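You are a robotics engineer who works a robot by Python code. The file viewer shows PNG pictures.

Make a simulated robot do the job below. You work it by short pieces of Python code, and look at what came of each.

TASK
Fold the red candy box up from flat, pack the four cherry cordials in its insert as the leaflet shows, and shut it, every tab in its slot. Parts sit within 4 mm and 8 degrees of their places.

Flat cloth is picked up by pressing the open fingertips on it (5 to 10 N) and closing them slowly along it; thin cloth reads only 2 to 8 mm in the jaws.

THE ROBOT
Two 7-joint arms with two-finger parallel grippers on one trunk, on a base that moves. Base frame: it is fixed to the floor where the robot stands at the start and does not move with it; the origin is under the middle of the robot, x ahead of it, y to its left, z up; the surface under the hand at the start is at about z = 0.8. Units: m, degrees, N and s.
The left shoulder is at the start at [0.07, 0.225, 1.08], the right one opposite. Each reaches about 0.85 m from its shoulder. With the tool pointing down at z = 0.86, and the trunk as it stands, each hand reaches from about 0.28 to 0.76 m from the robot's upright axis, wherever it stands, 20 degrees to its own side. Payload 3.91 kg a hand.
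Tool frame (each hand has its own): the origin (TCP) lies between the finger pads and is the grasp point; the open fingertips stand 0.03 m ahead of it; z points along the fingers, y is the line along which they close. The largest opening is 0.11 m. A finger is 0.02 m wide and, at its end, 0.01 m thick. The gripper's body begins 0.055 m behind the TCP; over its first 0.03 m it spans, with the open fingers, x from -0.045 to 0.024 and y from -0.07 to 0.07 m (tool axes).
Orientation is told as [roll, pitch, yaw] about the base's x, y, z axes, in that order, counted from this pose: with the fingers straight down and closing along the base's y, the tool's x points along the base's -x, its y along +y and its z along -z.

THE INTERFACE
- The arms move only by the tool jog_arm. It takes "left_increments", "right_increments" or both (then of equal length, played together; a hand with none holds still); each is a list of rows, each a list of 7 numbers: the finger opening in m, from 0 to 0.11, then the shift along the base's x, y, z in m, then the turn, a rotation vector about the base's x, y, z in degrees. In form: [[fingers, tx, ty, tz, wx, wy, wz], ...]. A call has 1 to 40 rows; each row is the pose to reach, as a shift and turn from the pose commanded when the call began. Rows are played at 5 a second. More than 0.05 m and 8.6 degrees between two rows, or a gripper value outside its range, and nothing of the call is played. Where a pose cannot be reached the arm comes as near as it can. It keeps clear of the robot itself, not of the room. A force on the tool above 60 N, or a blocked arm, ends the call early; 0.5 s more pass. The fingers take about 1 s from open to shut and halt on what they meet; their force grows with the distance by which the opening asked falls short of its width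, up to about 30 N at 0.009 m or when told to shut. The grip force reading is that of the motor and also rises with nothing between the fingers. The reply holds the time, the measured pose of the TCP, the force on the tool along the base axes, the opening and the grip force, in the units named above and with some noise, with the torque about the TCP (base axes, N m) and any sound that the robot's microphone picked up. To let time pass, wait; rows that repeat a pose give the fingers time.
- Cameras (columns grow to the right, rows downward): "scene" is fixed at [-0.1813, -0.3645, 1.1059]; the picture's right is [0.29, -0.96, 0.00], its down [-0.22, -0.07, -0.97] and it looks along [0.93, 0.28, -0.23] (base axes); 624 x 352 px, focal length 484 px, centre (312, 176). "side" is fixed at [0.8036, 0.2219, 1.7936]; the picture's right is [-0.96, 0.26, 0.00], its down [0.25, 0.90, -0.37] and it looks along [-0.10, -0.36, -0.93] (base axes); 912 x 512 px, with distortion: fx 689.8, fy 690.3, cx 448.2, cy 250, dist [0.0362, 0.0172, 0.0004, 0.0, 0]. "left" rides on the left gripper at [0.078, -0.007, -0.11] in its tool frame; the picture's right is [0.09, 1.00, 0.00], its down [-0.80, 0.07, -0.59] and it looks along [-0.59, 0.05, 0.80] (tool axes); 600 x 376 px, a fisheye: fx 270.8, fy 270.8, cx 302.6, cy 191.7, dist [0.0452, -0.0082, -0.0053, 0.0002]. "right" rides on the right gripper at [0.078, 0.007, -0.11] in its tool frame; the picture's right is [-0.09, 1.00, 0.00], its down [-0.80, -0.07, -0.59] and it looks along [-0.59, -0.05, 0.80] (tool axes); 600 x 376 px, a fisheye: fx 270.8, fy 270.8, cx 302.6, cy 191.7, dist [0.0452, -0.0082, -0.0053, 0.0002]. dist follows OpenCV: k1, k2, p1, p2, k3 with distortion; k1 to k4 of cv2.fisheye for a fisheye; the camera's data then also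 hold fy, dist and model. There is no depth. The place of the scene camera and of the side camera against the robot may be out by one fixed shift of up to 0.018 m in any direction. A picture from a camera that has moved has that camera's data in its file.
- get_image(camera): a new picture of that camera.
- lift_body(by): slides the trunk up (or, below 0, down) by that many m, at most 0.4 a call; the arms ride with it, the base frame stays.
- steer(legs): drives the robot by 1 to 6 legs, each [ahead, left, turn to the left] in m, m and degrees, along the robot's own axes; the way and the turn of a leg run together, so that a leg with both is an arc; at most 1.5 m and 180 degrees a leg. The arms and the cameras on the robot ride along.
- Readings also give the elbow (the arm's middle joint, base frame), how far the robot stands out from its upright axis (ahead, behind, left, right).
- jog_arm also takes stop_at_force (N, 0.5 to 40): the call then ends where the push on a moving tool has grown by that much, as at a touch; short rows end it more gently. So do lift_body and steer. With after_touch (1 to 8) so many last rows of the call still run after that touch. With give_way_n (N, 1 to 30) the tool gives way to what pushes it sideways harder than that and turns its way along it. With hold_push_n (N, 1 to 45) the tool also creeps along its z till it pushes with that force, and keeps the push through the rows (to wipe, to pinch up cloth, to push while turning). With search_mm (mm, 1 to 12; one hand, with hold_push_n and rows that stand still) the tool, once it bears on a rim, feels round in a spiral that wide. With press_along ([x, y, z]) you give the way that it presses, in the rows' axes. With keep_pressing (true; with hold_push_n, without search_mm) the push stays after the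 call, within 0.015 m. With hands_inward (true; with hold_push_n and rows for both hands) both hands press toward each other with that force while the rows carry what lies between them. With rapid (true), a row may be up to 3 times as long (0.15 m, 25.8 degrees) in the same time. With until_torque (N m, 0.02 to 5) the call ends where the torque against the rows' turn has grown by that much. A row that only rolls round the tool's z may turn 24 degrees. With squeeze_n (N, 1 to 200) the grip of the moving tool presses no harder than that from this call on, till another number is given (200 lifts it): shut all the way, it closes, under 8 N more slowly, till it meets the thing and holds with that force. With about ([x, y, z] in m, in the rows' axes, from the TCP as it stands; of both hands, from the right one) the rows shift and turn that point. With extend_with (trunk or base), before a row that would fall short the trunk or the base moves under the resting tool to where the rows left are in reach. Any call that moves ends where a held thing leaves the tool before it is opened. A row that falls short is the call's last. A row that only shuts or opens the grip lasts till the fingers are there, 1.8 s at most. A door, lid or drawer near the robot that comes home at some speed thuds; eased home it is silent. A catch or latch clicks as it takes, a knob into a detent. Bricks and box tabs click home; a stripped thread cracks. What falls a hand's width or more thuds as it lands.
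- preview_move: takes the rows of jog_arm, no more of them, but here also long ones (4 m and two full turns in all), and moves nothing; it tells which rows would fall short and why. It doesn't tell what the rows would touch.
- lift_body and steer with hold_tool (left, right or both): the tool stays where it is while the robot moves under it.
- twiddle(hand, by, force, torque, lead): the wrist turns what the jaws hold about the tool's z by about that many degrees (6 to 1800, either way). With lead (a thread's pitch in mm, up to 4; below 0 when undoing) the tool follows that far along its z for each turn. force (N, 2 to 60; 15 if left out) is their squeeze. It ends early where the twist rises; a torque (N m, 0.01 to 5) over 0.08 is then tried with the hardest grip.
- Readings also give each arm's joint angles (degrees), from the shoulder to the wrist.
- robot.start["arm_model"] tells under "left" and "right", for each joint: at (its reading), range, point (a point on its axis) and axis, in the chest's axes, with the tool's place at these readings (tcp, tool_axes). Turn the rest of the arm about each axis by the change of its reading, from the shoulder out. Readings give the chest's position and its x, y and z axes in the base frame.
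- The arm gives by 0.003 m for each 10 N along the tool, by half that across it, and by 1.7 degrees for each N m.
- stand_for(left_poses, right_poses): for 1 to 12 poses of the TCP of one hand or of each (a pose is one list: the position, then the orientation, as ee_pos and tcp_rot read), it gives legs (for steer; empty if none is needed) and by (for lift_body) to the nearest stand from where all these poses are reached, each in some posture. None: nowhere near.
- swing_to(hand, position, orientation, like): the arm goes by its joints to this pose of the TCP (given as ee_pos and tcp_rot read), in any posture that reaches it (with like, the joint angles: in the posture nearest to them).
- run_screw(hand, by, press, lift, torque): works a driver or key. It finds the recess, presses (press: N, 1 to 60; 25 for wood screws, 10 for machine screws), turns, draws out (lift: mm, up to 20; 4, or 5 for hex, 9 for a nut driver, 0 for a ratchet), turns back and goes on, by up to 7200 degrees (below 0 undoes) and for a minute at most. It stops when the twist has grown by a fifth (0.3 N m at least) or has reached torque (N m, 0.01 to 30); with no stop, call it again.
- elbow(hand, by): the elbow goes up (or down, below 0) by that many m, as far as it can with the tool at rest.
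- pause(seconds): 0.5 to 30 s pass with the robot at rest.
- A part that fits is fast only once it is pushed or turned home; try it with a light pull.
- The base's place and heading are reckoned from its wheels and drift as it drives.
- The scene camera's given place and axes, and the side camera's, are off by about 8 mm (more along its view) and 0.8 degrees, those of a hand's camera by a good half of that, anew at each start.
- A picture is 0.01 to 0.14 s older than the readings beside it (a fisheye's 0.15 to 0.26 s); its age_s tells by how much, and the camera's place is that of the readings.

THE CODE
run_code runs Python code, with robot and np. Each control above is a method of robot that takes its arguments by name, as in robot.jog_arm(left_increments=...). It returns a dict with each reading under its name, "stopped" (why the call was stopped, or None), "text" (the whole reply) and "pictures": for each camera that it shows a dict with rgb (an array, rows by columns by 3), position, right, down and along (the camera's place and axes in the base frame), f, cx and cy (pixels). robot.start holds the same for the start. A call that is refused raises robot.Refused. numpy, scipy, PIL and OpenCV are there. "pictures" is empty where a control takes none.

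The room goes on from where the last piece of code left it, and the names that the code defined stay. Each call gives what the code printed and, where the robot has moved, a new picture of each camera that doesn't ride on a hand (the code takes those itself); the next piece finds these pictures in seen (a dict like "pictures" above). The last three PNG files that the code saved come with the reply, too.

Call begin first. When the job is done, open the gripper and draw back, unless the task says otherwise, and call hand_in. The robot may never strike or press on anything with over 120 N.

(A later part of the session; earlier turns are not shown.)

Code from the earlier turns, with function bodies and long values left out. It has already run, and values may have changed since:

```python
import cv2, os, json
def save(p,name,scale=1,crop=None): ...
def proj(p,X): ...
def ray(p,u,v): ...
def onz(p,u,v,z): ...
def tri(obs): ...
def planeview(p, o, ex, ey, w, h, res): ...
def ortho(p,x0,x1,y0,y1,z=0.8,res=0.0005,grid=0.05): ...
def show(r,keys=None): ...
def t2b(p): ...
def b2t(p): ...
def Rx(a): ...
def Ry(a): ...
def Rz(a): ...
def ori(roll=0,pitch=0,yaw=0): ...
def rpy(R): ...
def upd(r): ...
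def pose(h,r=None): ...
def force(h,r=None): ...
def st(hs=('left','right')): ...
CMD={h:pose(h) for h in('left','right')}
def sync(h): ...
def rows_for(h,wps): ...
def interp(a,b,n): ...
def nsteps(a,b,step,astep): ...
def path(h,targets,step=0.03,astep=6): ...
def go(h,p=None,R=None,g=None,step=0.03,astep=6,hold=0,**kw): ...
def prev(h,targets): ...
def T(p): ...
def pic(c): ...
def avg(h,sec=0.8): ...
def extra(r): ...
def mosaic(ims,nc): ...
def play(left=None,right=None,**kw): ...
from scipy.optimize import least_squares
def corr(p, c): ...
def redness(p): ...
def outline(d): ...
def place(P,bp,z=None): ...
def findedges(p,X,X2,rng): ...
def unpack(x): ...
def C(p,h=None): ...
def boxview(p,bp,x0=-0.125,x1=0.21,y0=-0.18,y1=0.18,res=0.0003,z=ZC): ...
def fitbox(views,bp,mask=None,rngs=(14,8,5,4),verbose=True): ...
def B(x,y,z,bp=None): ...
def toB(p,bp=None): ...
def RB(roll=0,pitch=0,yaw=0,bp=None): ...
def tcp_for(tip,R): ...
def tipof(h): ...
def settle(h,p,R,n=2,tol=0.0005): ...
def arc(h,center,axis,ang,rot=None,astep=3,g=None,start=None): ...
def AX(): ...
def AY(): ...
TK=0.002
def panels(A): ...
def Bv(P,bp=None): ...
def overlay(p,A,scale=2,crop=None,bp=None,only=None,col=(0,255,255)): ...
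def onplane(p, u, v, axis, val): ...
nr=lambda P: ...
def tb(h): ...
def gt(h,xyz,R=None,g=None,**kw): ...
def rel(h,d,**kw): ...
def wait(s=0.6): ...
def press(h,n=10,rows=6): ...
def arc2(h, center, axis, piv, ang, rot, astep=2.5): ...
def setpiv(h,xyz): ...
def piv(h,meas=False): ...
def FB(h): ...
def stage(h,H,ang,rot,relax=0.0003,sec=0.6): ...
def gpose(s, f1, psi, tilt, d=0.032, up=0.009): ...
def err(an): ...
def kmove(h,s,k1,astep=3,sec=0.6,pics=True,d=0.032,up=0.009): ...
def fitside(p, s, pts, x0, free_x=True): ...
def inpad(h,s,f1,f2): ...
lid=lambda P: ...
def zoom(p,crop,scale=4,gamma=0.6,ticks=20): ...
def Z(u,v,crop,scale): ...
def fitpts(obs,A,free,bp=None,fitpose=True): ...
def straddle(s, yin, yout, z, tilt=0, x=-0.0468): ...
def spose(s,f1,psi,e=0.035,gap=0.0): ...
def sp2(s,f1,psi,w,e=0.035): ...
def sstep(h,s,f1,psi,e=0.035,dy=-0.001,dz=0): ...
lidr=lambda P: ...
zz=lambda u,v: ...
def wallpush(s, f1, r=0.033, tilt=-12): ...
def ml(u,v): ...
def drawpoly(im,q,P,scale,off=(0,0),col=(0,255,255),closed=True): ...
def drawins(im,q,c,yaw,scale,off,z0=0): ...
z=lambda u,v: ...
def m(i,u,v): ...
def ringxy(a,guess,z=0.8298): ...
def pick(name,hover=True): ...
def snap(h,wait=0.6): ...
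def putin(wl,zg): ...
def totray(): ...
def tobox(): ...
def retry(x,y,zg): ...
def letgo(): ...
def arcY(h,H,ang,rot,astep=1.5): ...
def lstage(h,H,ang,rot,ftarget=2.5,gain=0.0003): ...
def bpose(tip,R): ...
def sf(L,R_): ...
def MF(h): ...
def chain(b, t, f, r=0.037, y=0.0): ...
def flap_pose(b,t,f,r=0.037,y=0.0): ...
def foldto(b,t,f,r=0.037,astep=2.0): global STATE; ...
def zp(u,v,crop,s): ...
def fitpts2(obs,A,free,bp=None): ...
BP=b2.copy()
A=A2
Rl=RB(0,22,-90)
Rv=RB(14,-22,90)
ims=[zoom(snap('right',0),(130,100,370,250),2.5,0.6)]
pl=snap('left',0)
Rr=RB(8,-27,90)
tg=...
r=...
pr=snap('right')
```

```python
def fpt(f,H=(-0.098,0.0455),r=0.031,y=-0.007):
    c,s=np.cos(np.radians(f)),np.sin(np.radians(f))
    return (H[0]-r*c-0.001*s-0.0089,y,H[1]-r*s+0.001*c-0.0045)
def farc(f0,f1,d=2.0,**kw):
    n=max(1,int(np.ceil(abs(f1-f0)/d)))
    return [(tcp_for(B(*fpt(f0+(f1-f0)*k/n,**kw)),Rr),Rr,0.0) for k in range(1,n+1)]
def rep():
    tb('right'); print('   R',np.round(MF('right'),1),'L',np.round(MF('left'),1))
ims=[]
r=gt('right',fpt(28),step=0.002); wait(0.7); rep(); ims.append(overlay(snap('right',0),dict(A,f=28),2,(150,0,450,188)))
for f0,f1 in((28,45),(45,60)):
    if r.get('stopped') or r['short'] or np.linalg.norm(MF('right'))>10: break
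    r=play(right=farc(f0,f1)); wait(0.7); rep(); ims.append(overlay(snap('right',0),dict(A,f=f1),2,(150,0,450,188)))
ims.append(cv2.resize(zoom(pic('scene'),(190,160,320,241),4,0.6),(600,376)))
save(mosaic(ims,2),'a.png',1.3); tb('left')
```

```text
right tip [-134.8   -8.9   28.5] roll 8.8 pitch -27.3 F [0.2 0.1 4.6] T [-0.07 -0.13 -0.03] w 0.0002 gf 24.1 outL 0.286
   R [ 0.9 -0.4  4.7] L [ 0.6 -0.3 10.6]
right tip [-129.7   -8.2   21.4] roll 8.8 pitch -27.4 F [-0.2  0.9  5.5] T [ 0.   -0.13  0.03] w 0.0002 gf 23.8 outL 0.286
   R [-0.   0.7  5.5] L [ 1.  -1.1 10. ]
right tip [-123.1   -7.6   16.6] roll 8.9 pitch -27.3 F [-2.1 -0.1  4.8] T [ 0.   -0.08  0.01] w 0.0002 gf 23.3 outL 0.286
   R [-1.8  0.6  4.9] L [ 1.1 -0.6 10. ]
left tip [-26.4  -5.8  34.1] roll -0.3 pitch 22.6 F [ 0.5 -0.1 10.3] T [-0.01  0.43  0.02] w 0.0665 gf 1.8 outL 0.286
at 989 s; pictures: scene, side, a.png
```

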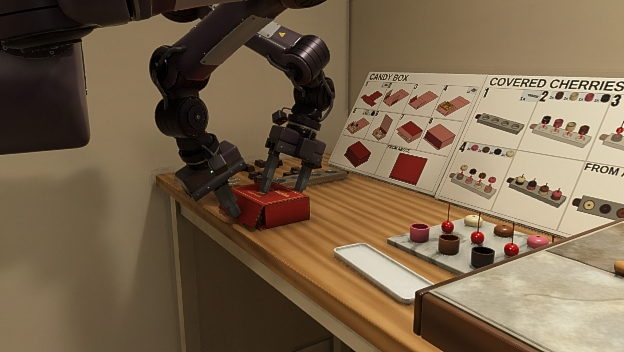

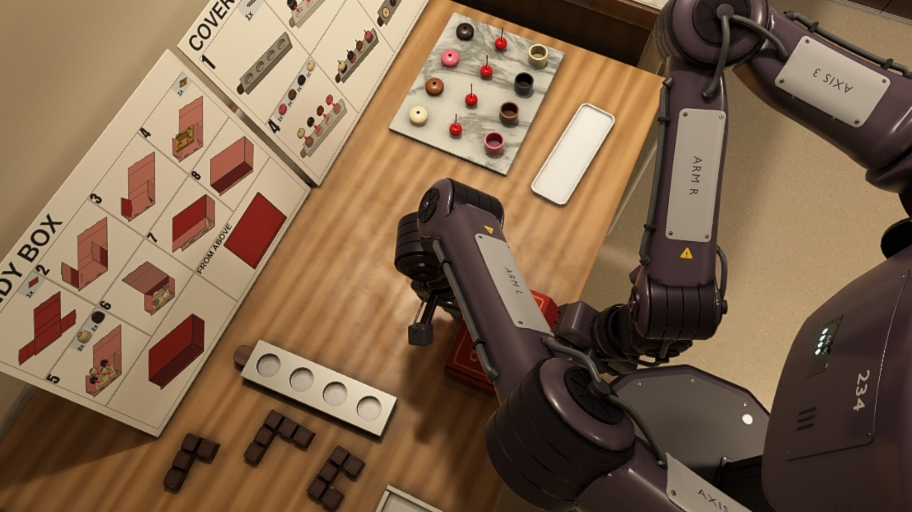

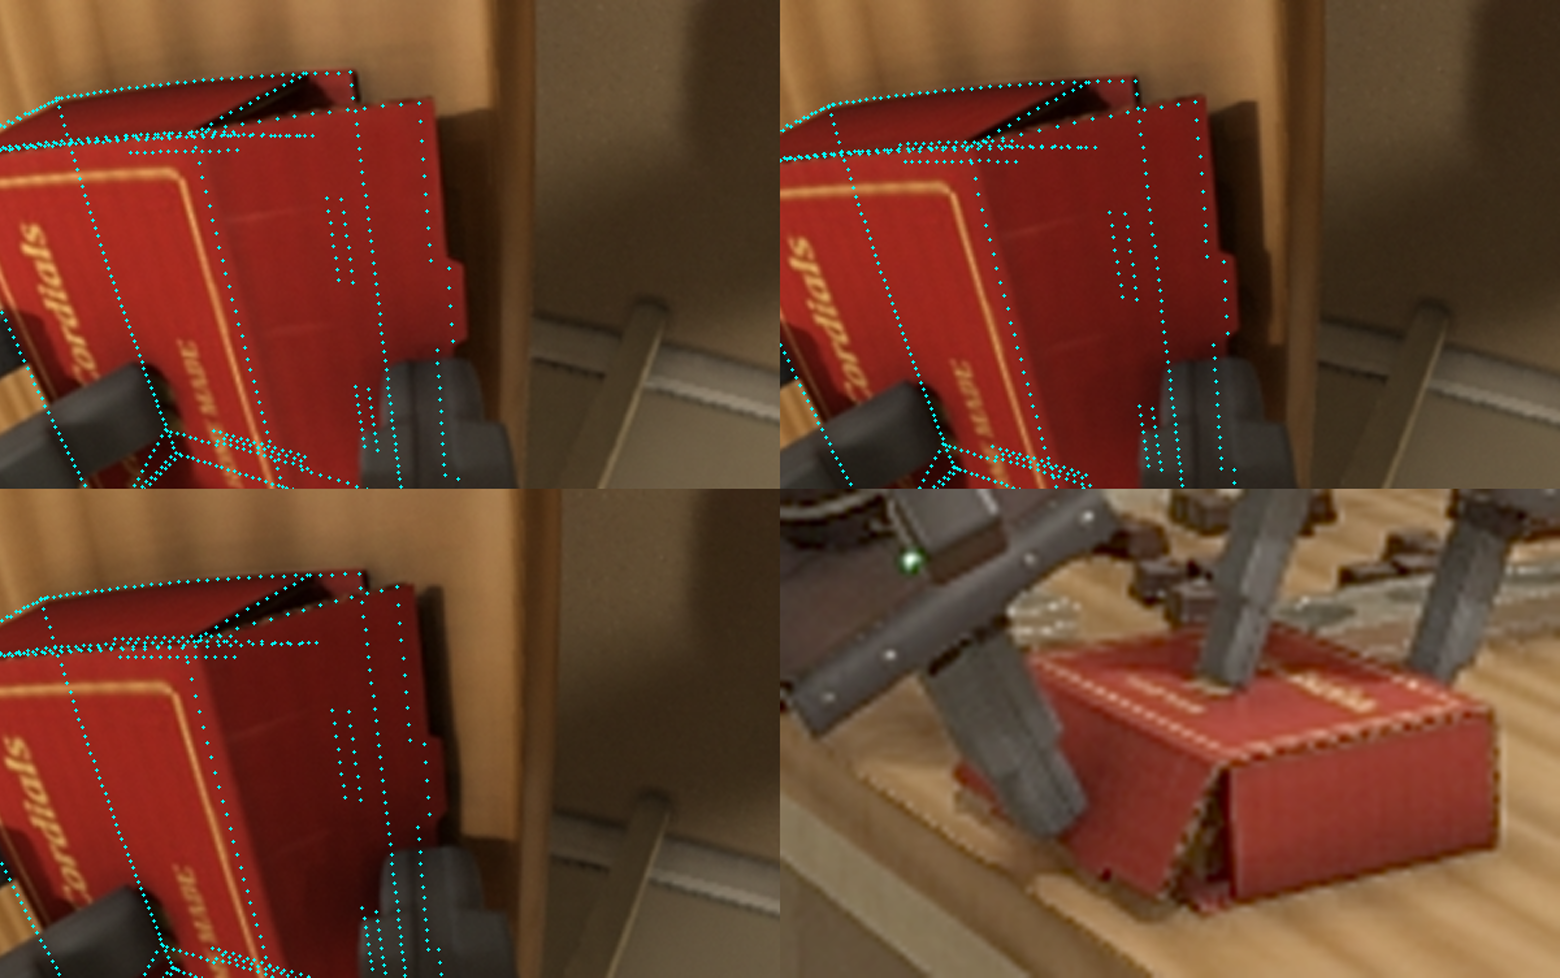

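```python
r=play(right=farc(60,75)); wait(0.7); rep()
pr=snap('right',0); save(mosaic([overlay(pr,dict(A,f=74),4,(200,0,400,170)),zoom(pr,(200,0,400,170),4,0.5)],2),'a.png'); save(zoom(pic('scene'),(200,170,320,240),8,0.55),'b.png')
```

```text
right tip [-117.4   -8.3   12.3] roll 9.1 pitch -27.1 F [-2.8  0.7  3.3] T [-0.   -0.06  0.  ] w 0.0002 gf 23.2 outL 0.286
   R [-2.9  0.6  3.7] L [ 1.2 -0.5  9.6]
at 992 s; pictures: scene, side, a.png, b.png
```

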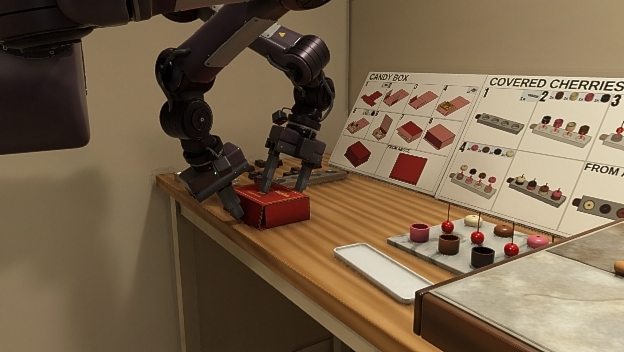

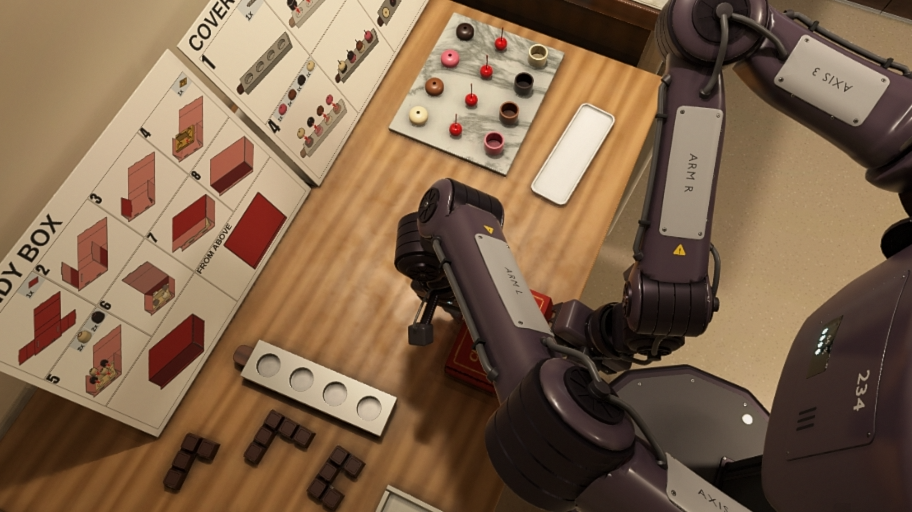

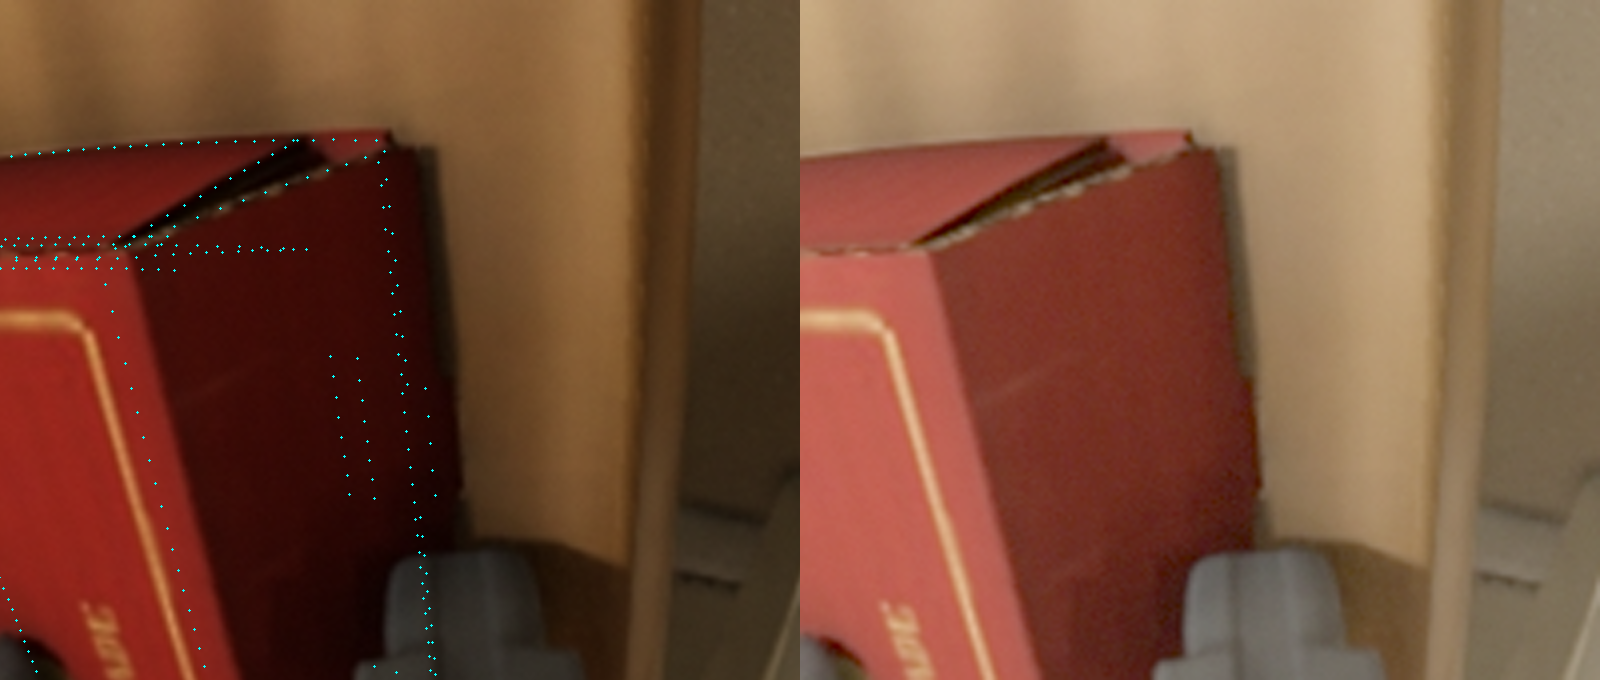

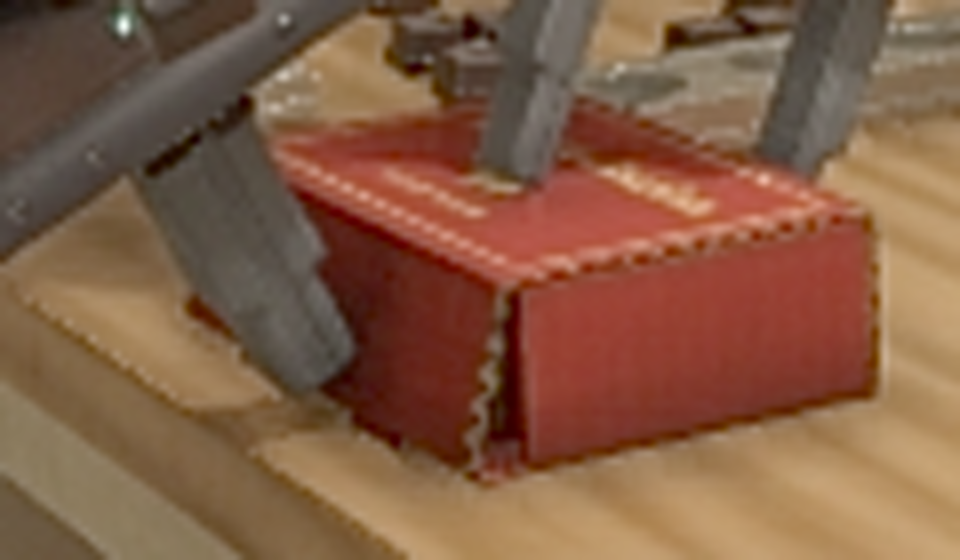

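```python
r=play(right=farc(75,40,d=3)); wait(0.7); rep()
ims=[overlay(snap('right',0),dict(A,f=52),2,(150,0,450,188))]
r=gt('right',(-0.152,-0.007,0.026),step=0.005)
sync('left'); r=gt('left',(-0.0255,-0.005,0.0535),Rl,step=0.003); settle('left',*CMD['left']); wait(0.7); tb('left'); rep()
pr=snap('right',0); ims.append(overlay(pr,dict(A,f=52),2,(150,0,450,188)))
save(mosaic(ims,2),'a.png',1.3); save(zoom(pic('scene'),(190,150,330,240),7,0.55),'b.png'); save(overlay(snap('left',0),dict(A,f=52),2),'c.png')
```

```text
right tip [-130.9   -8.8   22.3] roll 9.0 pitch -27.1 F [ 0.4 -0.2  0.2] T [-0.01  0.01  0.02] w 0.0002 gf 23.6 outL 0.286
   R [ 0.   0.1 -0.6] L [ 0.9 -0.4 10.8]
left tip [-26.8  -4.5  54.7] roll -0.1 pitch 22.2 F [ 0.1 -0.9  0.8] T [-0.   -0.01  0.  ] w 0.0659 gf 0.0 outL 0.287
right tip [-151.7   -9.2   26.2] roll 9.0 pitch -27.1 F [ 0.5 -0.1 -0.9] T [ 0.01 -0.02  0.02] w 0.0002 gf 23.1 outL 0.287
   R [ 0.3 -0.2  0.1] L [ 0.1 -0.2 -0.1]
at 1002 s; pictures: scene, side, a.png, b.png, c.png
```

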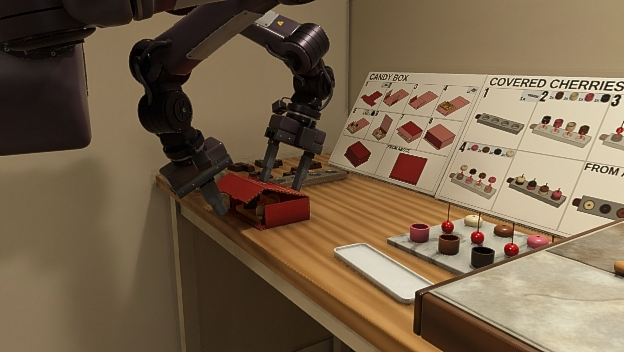

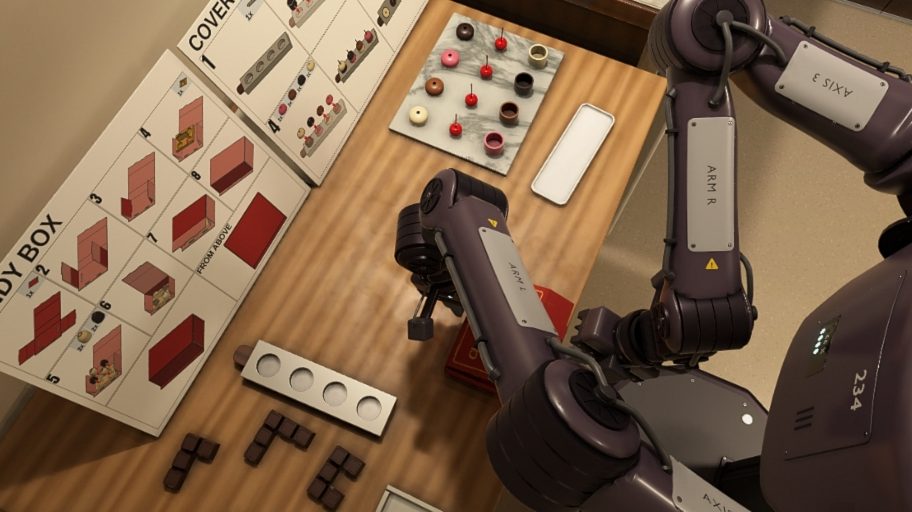

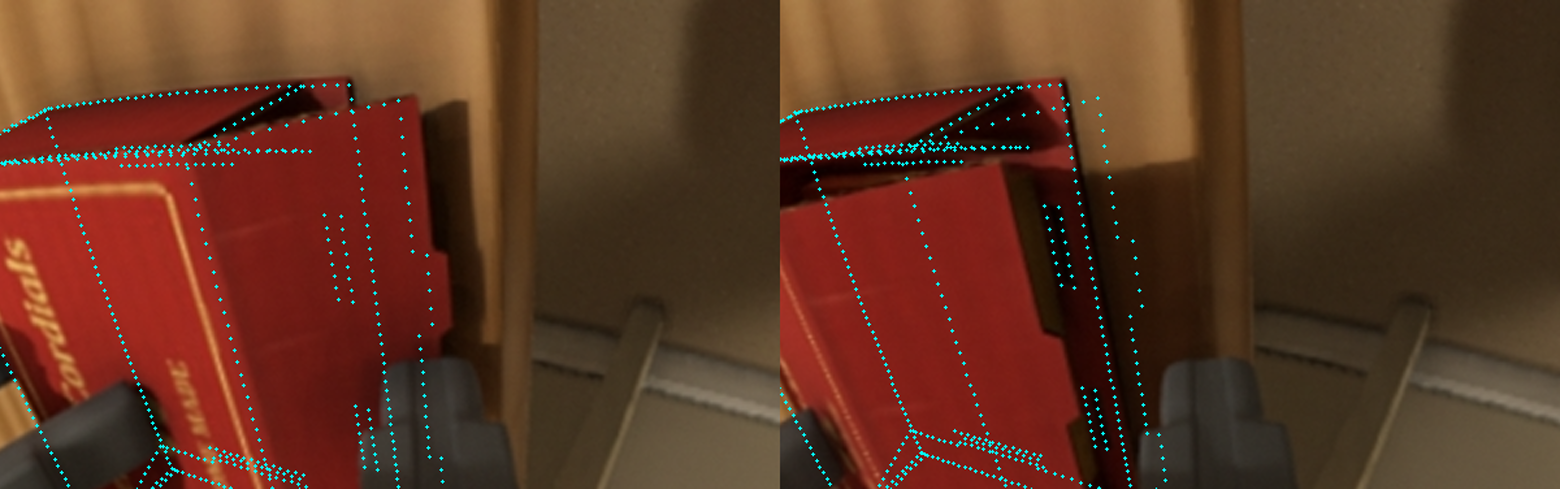

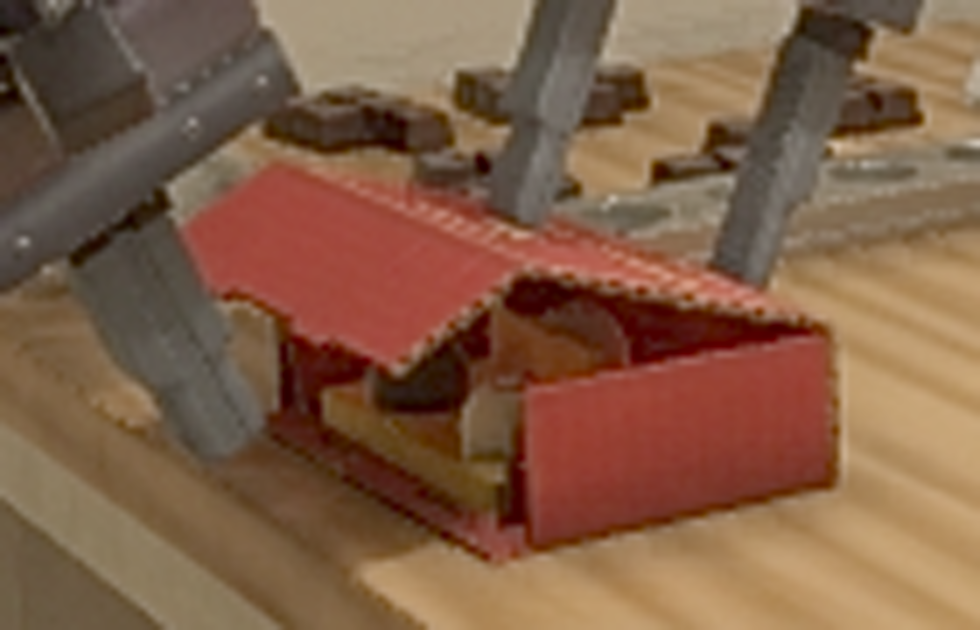

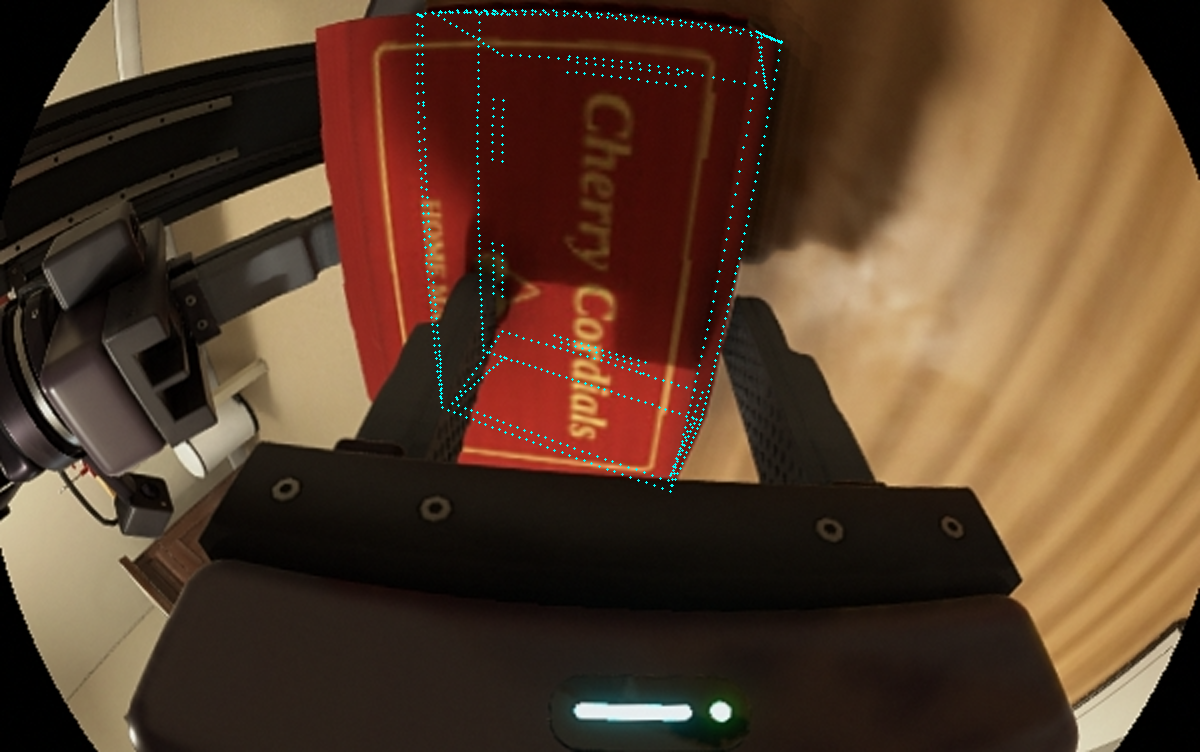

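```python
pr=snap('right'); pl=snap('left',0)
save(zoom(pr,(120,0,360,200),5,0.55),'a.png'); save(zoom(pl,(130,0,410,260),4,0.55),'b.png')
```

```text
at 1002 s; pictures: scene, side, a.png, b.png
```

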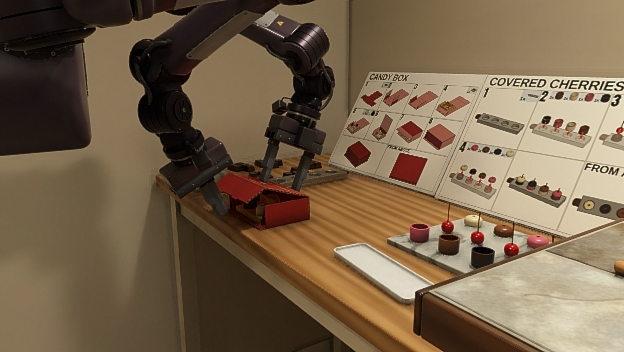

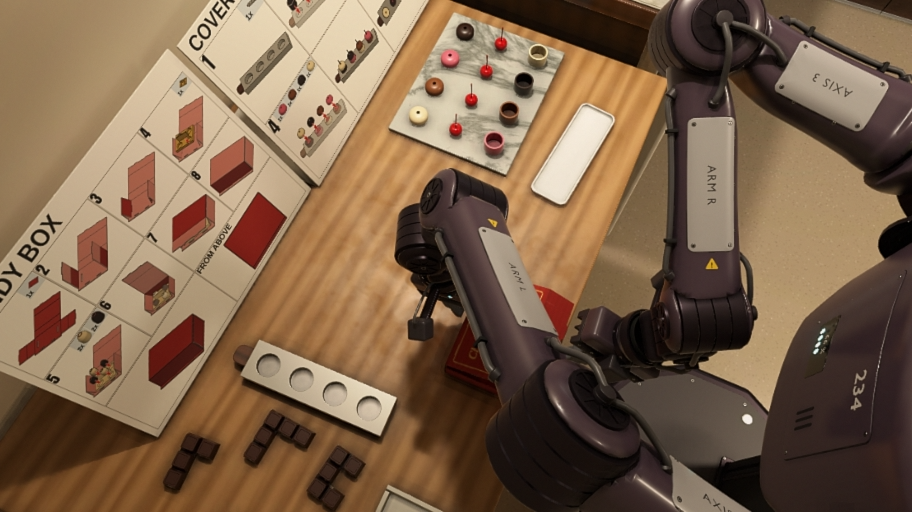

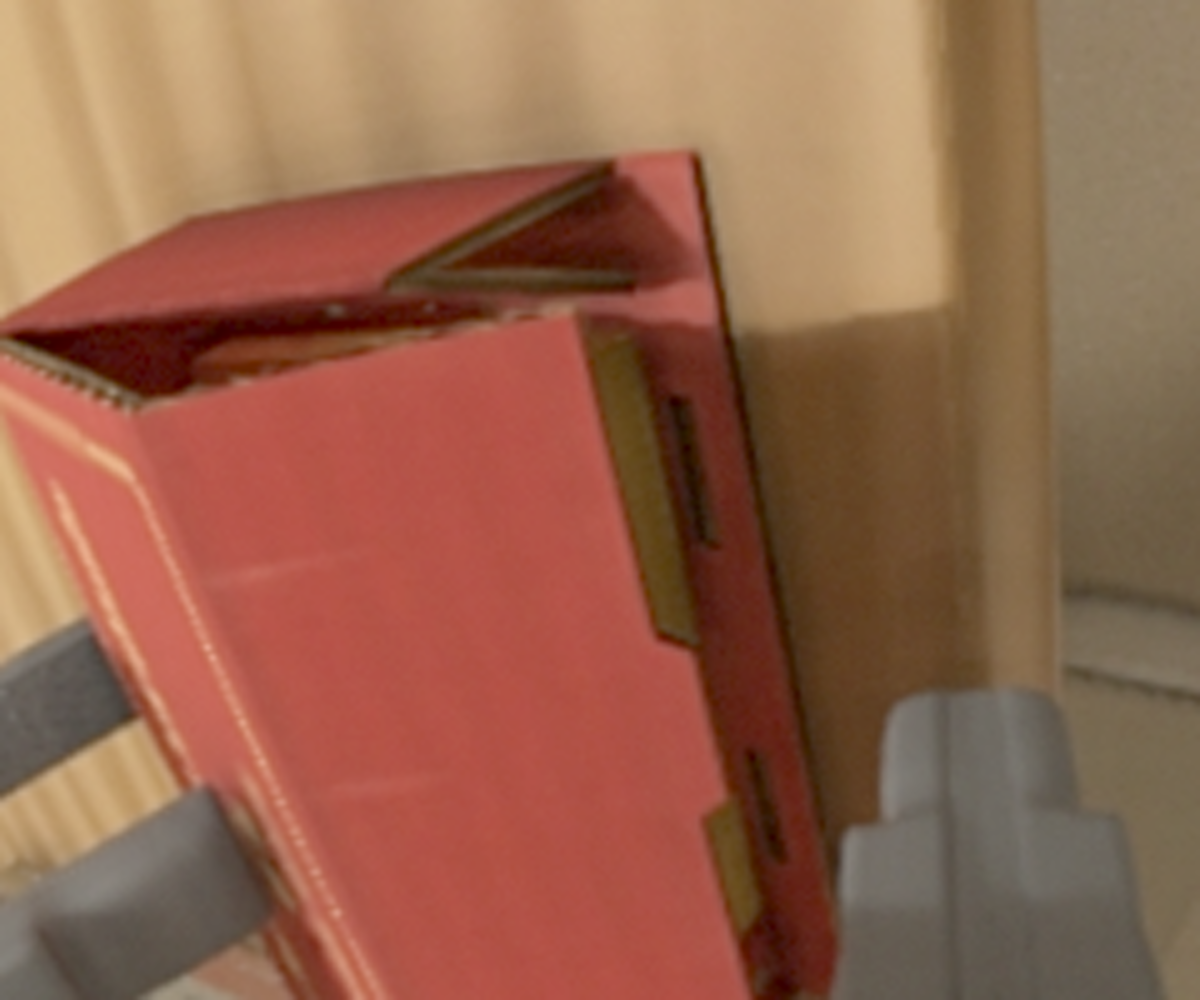

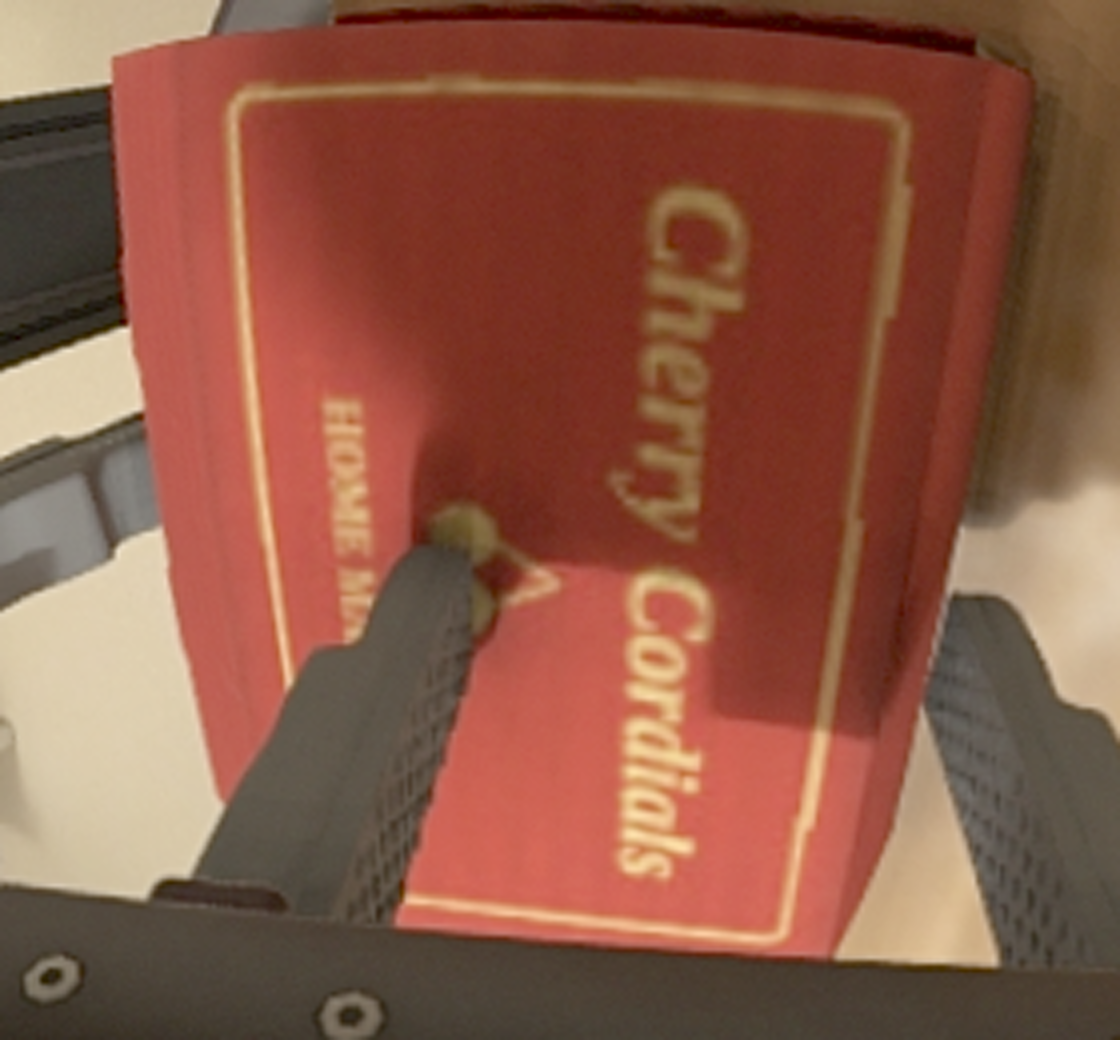

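```python
print('TK',TK)
def outer(A,n,k,y,off=0.002):
    # point on outer face of panel n, k from its crease
    h=np.array([.002,y,TK]); a=0
    for m,l in(('b',.045),('t',.099),('f',.0425)):
        a+=np.radians(A[m]); d=np.array([np.cos(a),0,np.sin(a)]); nn=np.array([np.sin(a),0,-np.cos(a)])
        if m==n: return h+d*k+nn*off
        h=h+d*l
def fit3(obs,A,free,fitpose=True,w=0.05):
    def un(v):
        A2=dict(A); A2.update(dict(zip(free,v[3:]))); return np.array(BP)+v[:3]*[.001,.001,np.pi/180],A2
    def f(v):
        b2,A2=un(v); o=[]
        for p,pt,(u,vv) in obs:
            X=outer(A2,*pt) if isinstance(pt[0],str) else np.array(pt)
            o.append(proj(C(p),Bv(X,b2))-[u,vv])
        return np.concatenate(o+[v[:3]*(w if fitpose else 30)])
    o=least_squares(f,[0,0,0]+[A[k] for k in free],loss='soft_l1'); b2,A2=un(o.x)
    print('dpose',np.round(o.x[:3],1),{k:round(float(A2[k]),1) for k in 'btf'},'res',np.round(o.fun[:-3],1)); return b2,A2
c1=(120,0); c2=(130,0)
obs=[(pr,(-.1055,-.0745,.002),zp(693,152,c1,5)),(pr,(0.0,-.0745,0.001),zp(190,219,c1,5)),(pr,(-.0985,-.042,.002),zp(692,397,c1,5)),(pr,(-.0985,-.018,.002),zp(718,546,c1,5)),(pr,(-.0985,.042,.002),zp(785,861,c1,5)),
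(pr,('f',0.0,-.074),zp(137,412,c1,5)),(pr,('f',.0425,-.074),zp(574,316,c1,5)),(pr,('f',.0425,-.041),zp(655,636,c1,5)),(pr,('f',.0425,-.019),zp(704,819,c1,5)),
(pl,('f',.0425,.074),zp(113,58,c2,4)),(pl,('f',0.0,.074),zp(170,45,c2,4)),(pl,('t',0.0,.074),zp(993,60,c2,4))]
b2,A2=fit3(obs,dict(A,t=72,f=50),['b','t','f'])
print('edge',np.round(outer(A2,'f',.0425,0)*1000,1),'hinge',np.round(outer(A2,'f',0,0,0)*1000,1))
print('tab',np.round(onplane(pr,*zp(696,651,c1,5),1,-0.039),1),np.round(onplane(pr,*zp(655,636,c1,5),1,-0.041),1))
```

```text
TK 0.002
dpose [-1.3  0.4  0.5] {'b': 90.2, 't': 73.3, 'f': 45.5} res [-0.4  1.2  0.5 -0.9 -0.4 -0.5  0.5  0.7  0.   0.5  0.2 -0.6  0.3 -1.2
 -0.4  0.3 -1.3 -0.9 -1.  -1.8 -0.2 -2.1 -0.3  0.4]
edge [-131.2    0.    56.3] hinge [-93.1   0.   75.1]
tab [-134.6  -39.    53.5] [-131.1  -41.    54.9]
at 1002 s; pictures: none, as the robot has not moved
```

```python
BP=b2.copy(); A=A2; A['b']=90.3
Rr=RB(6,-27,90)
def ept(t,f,d=0.007,y=-0.002):
    E=outer(dict(A,t=t,f=f),'f',.0425,y); s,c=np.sin(np.radians(27)),np.cos(np.radians(27))
    return E+d*np.array([s,0,-c])-0.0105*np.array([c,0,s])
def earc(s0,s1,n=10,**kw):
    s0=np.array(s0,float); s1=np.array(s1,float)
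    return [(tcp_for(B(*ept(*(s0+(s1-s0)*k/n),**kw)),Rr),Rr,0.0) for k in range(1,n+1)]
for s in[(73.3,45.5),(76,60),(78,75),(80,88),(81,97)]: print(s,np.round(ept(*s)*1000,1))
p0=ept(73.3,45.5)
gt('right',p0+[-0.008,0,0],Rr,step=0.005); settle('right',*CMD['right']); gt('right',p0,step=0.002)
ims=[]; s0=(73.3,45.5)
for s in[(76,60),(78,75)]:
    r=play(right=earc(s0,s)); s0=s; wait(0.7); rep(); pr=snap('right',0)
    ims+=[overlay(pr,dict(A,t=s[0],f=s[1]),2,(130,0,430,188)),cv2.resize(zoom(pic('scene'),(190,160,320,241),4,0.6),(600,376))]
    if r.get('stopped') or r['short'] or np.linalg.norm(MF('right'))>8: break
save(mosaic(ims,2),'a.png',1.3); tb('left')
```

```text
(73.3, 45.5) [-137.5   -2.    45. ]
(76, 60) [-131.4   -2.    30.1]
(78, 75) [-122.2   -2.    19. ]
(80, 88) [-112.6   -2.    11.5]
(81, 97) [-105.5   -2.     8.5]
right tip [-131.4    0.8   31.2] roll 6.8 pitch -27.2 F [-0.4 -0.   0.3] T [ 0.05 -0.01  0.05] w 0.0002 gf 23.3 outL 0.287
   R [ 0.   0.1 -0.1] L [-0.   0.1  0. ]
right tip [-122.4    0.9   18. ] roll 6.7 pitch -27.2 F [-1.3  0.6  0.4] T [ 0.01 -0.02 -0.03] w 0.0002 gf 23.2 outL 0.287
   R [-1.2  0.4  0.5] L [ 1.3  0.2 -0.6]
left tip [-25.3  -4.6  54.6] roll 0.1 pitch 22.1 F [ 2.  -0.  -0.4] T [-0.03 -0.06  0.02] w 0.0661 gf 0.6 outL 0.287
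at 1013 s; pictures: scene, side, a.png
```

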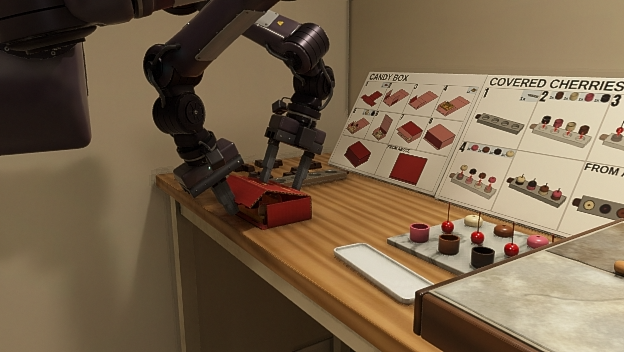

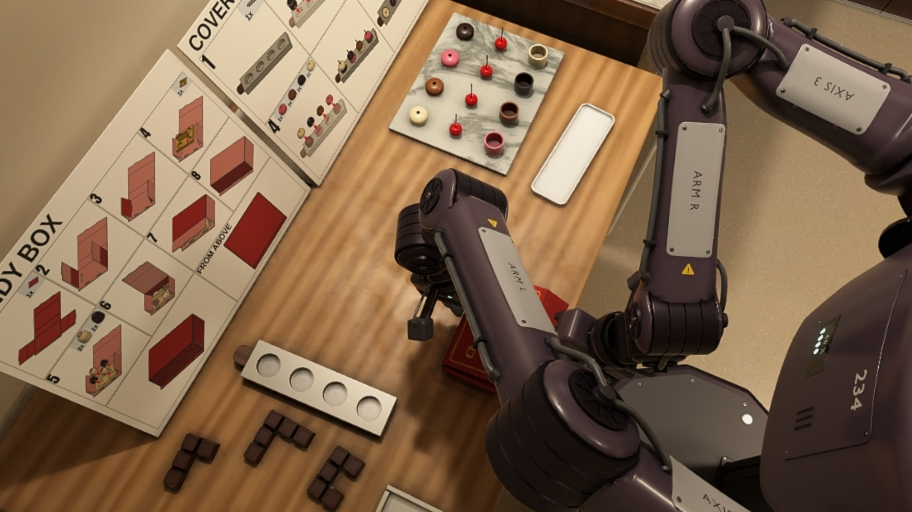

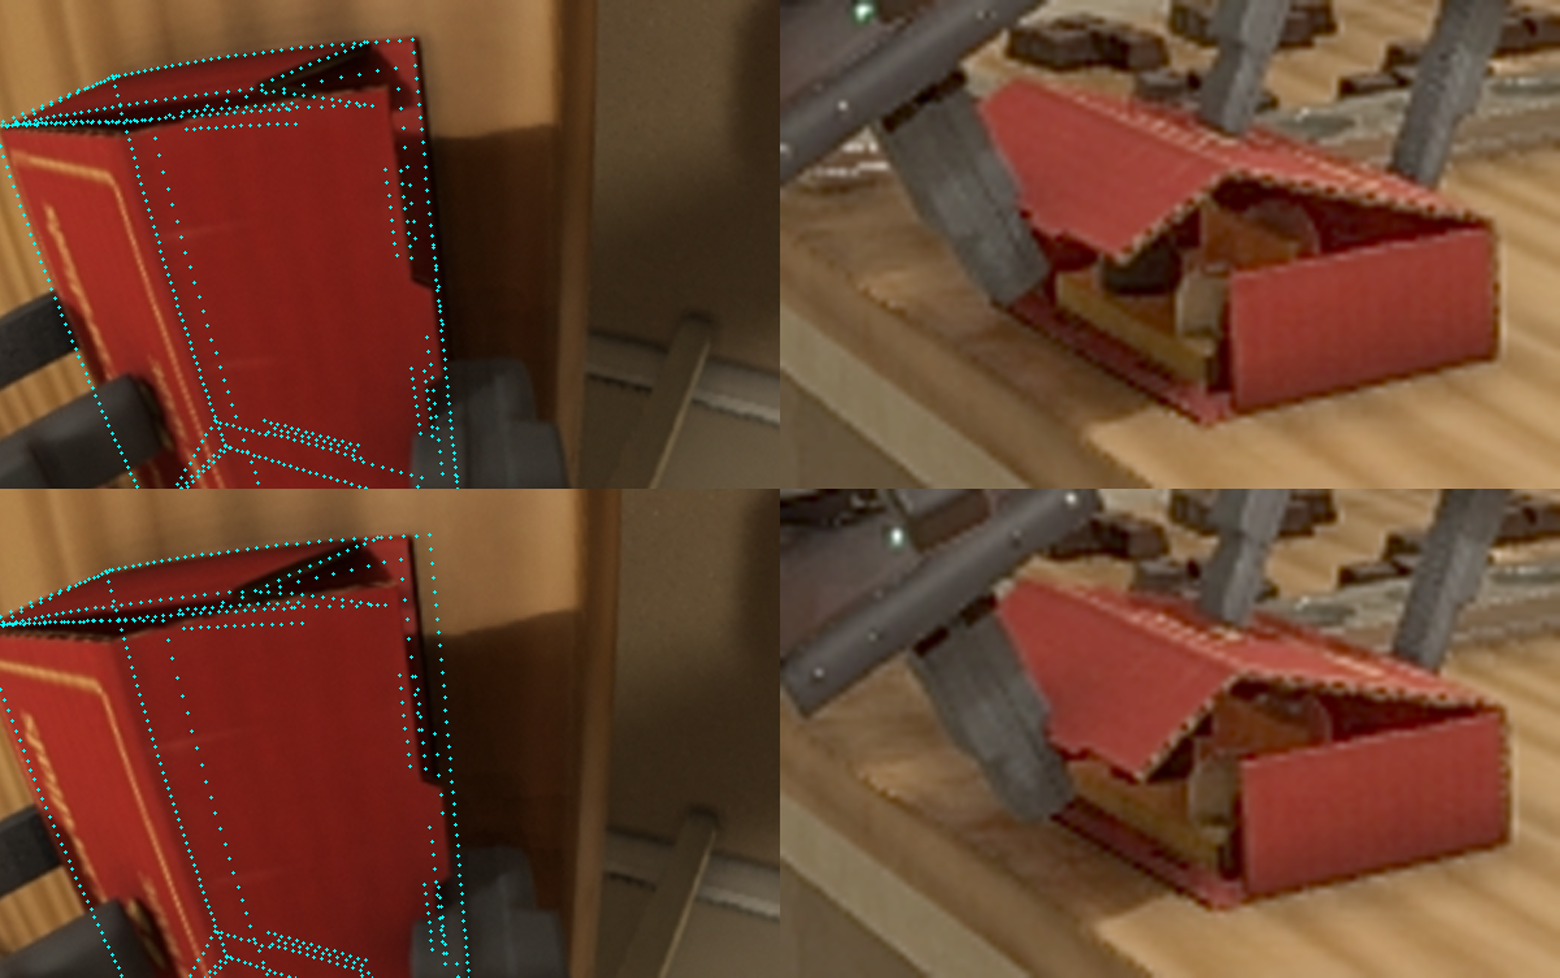

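```python
s,c=np.sin(np.radians(27)),np.cos(np.radians(27))
r=rel('right',np.array([-s,0,c])*0.015,step=0.002); wait(0.7); rep()
pr=snap('right',0); pl=snap('left',0)
save(zoom(pr,(110,0,350,200),5,0.55),'a.png'); save(zoom(pl,(130,0,410,260),4,0.55),'b.png'); save(zoom(pic('scene'),(190,150,330,240),7,0.55),'c.png')
```

```text
right tip [-129.1    0.2   32.1] roll 6.8 pitch -27.2 F [ 0.3 -0.5 -0.2] T [0.01 0.01 0.01] w 0.0002 gf 23.0 outL 0.287
   R [-0.   0.1  0.3] L [-0.1 -0.2  0. ]
at 1015 s; pictures: scene, side, a.png, b.png, c.png
```

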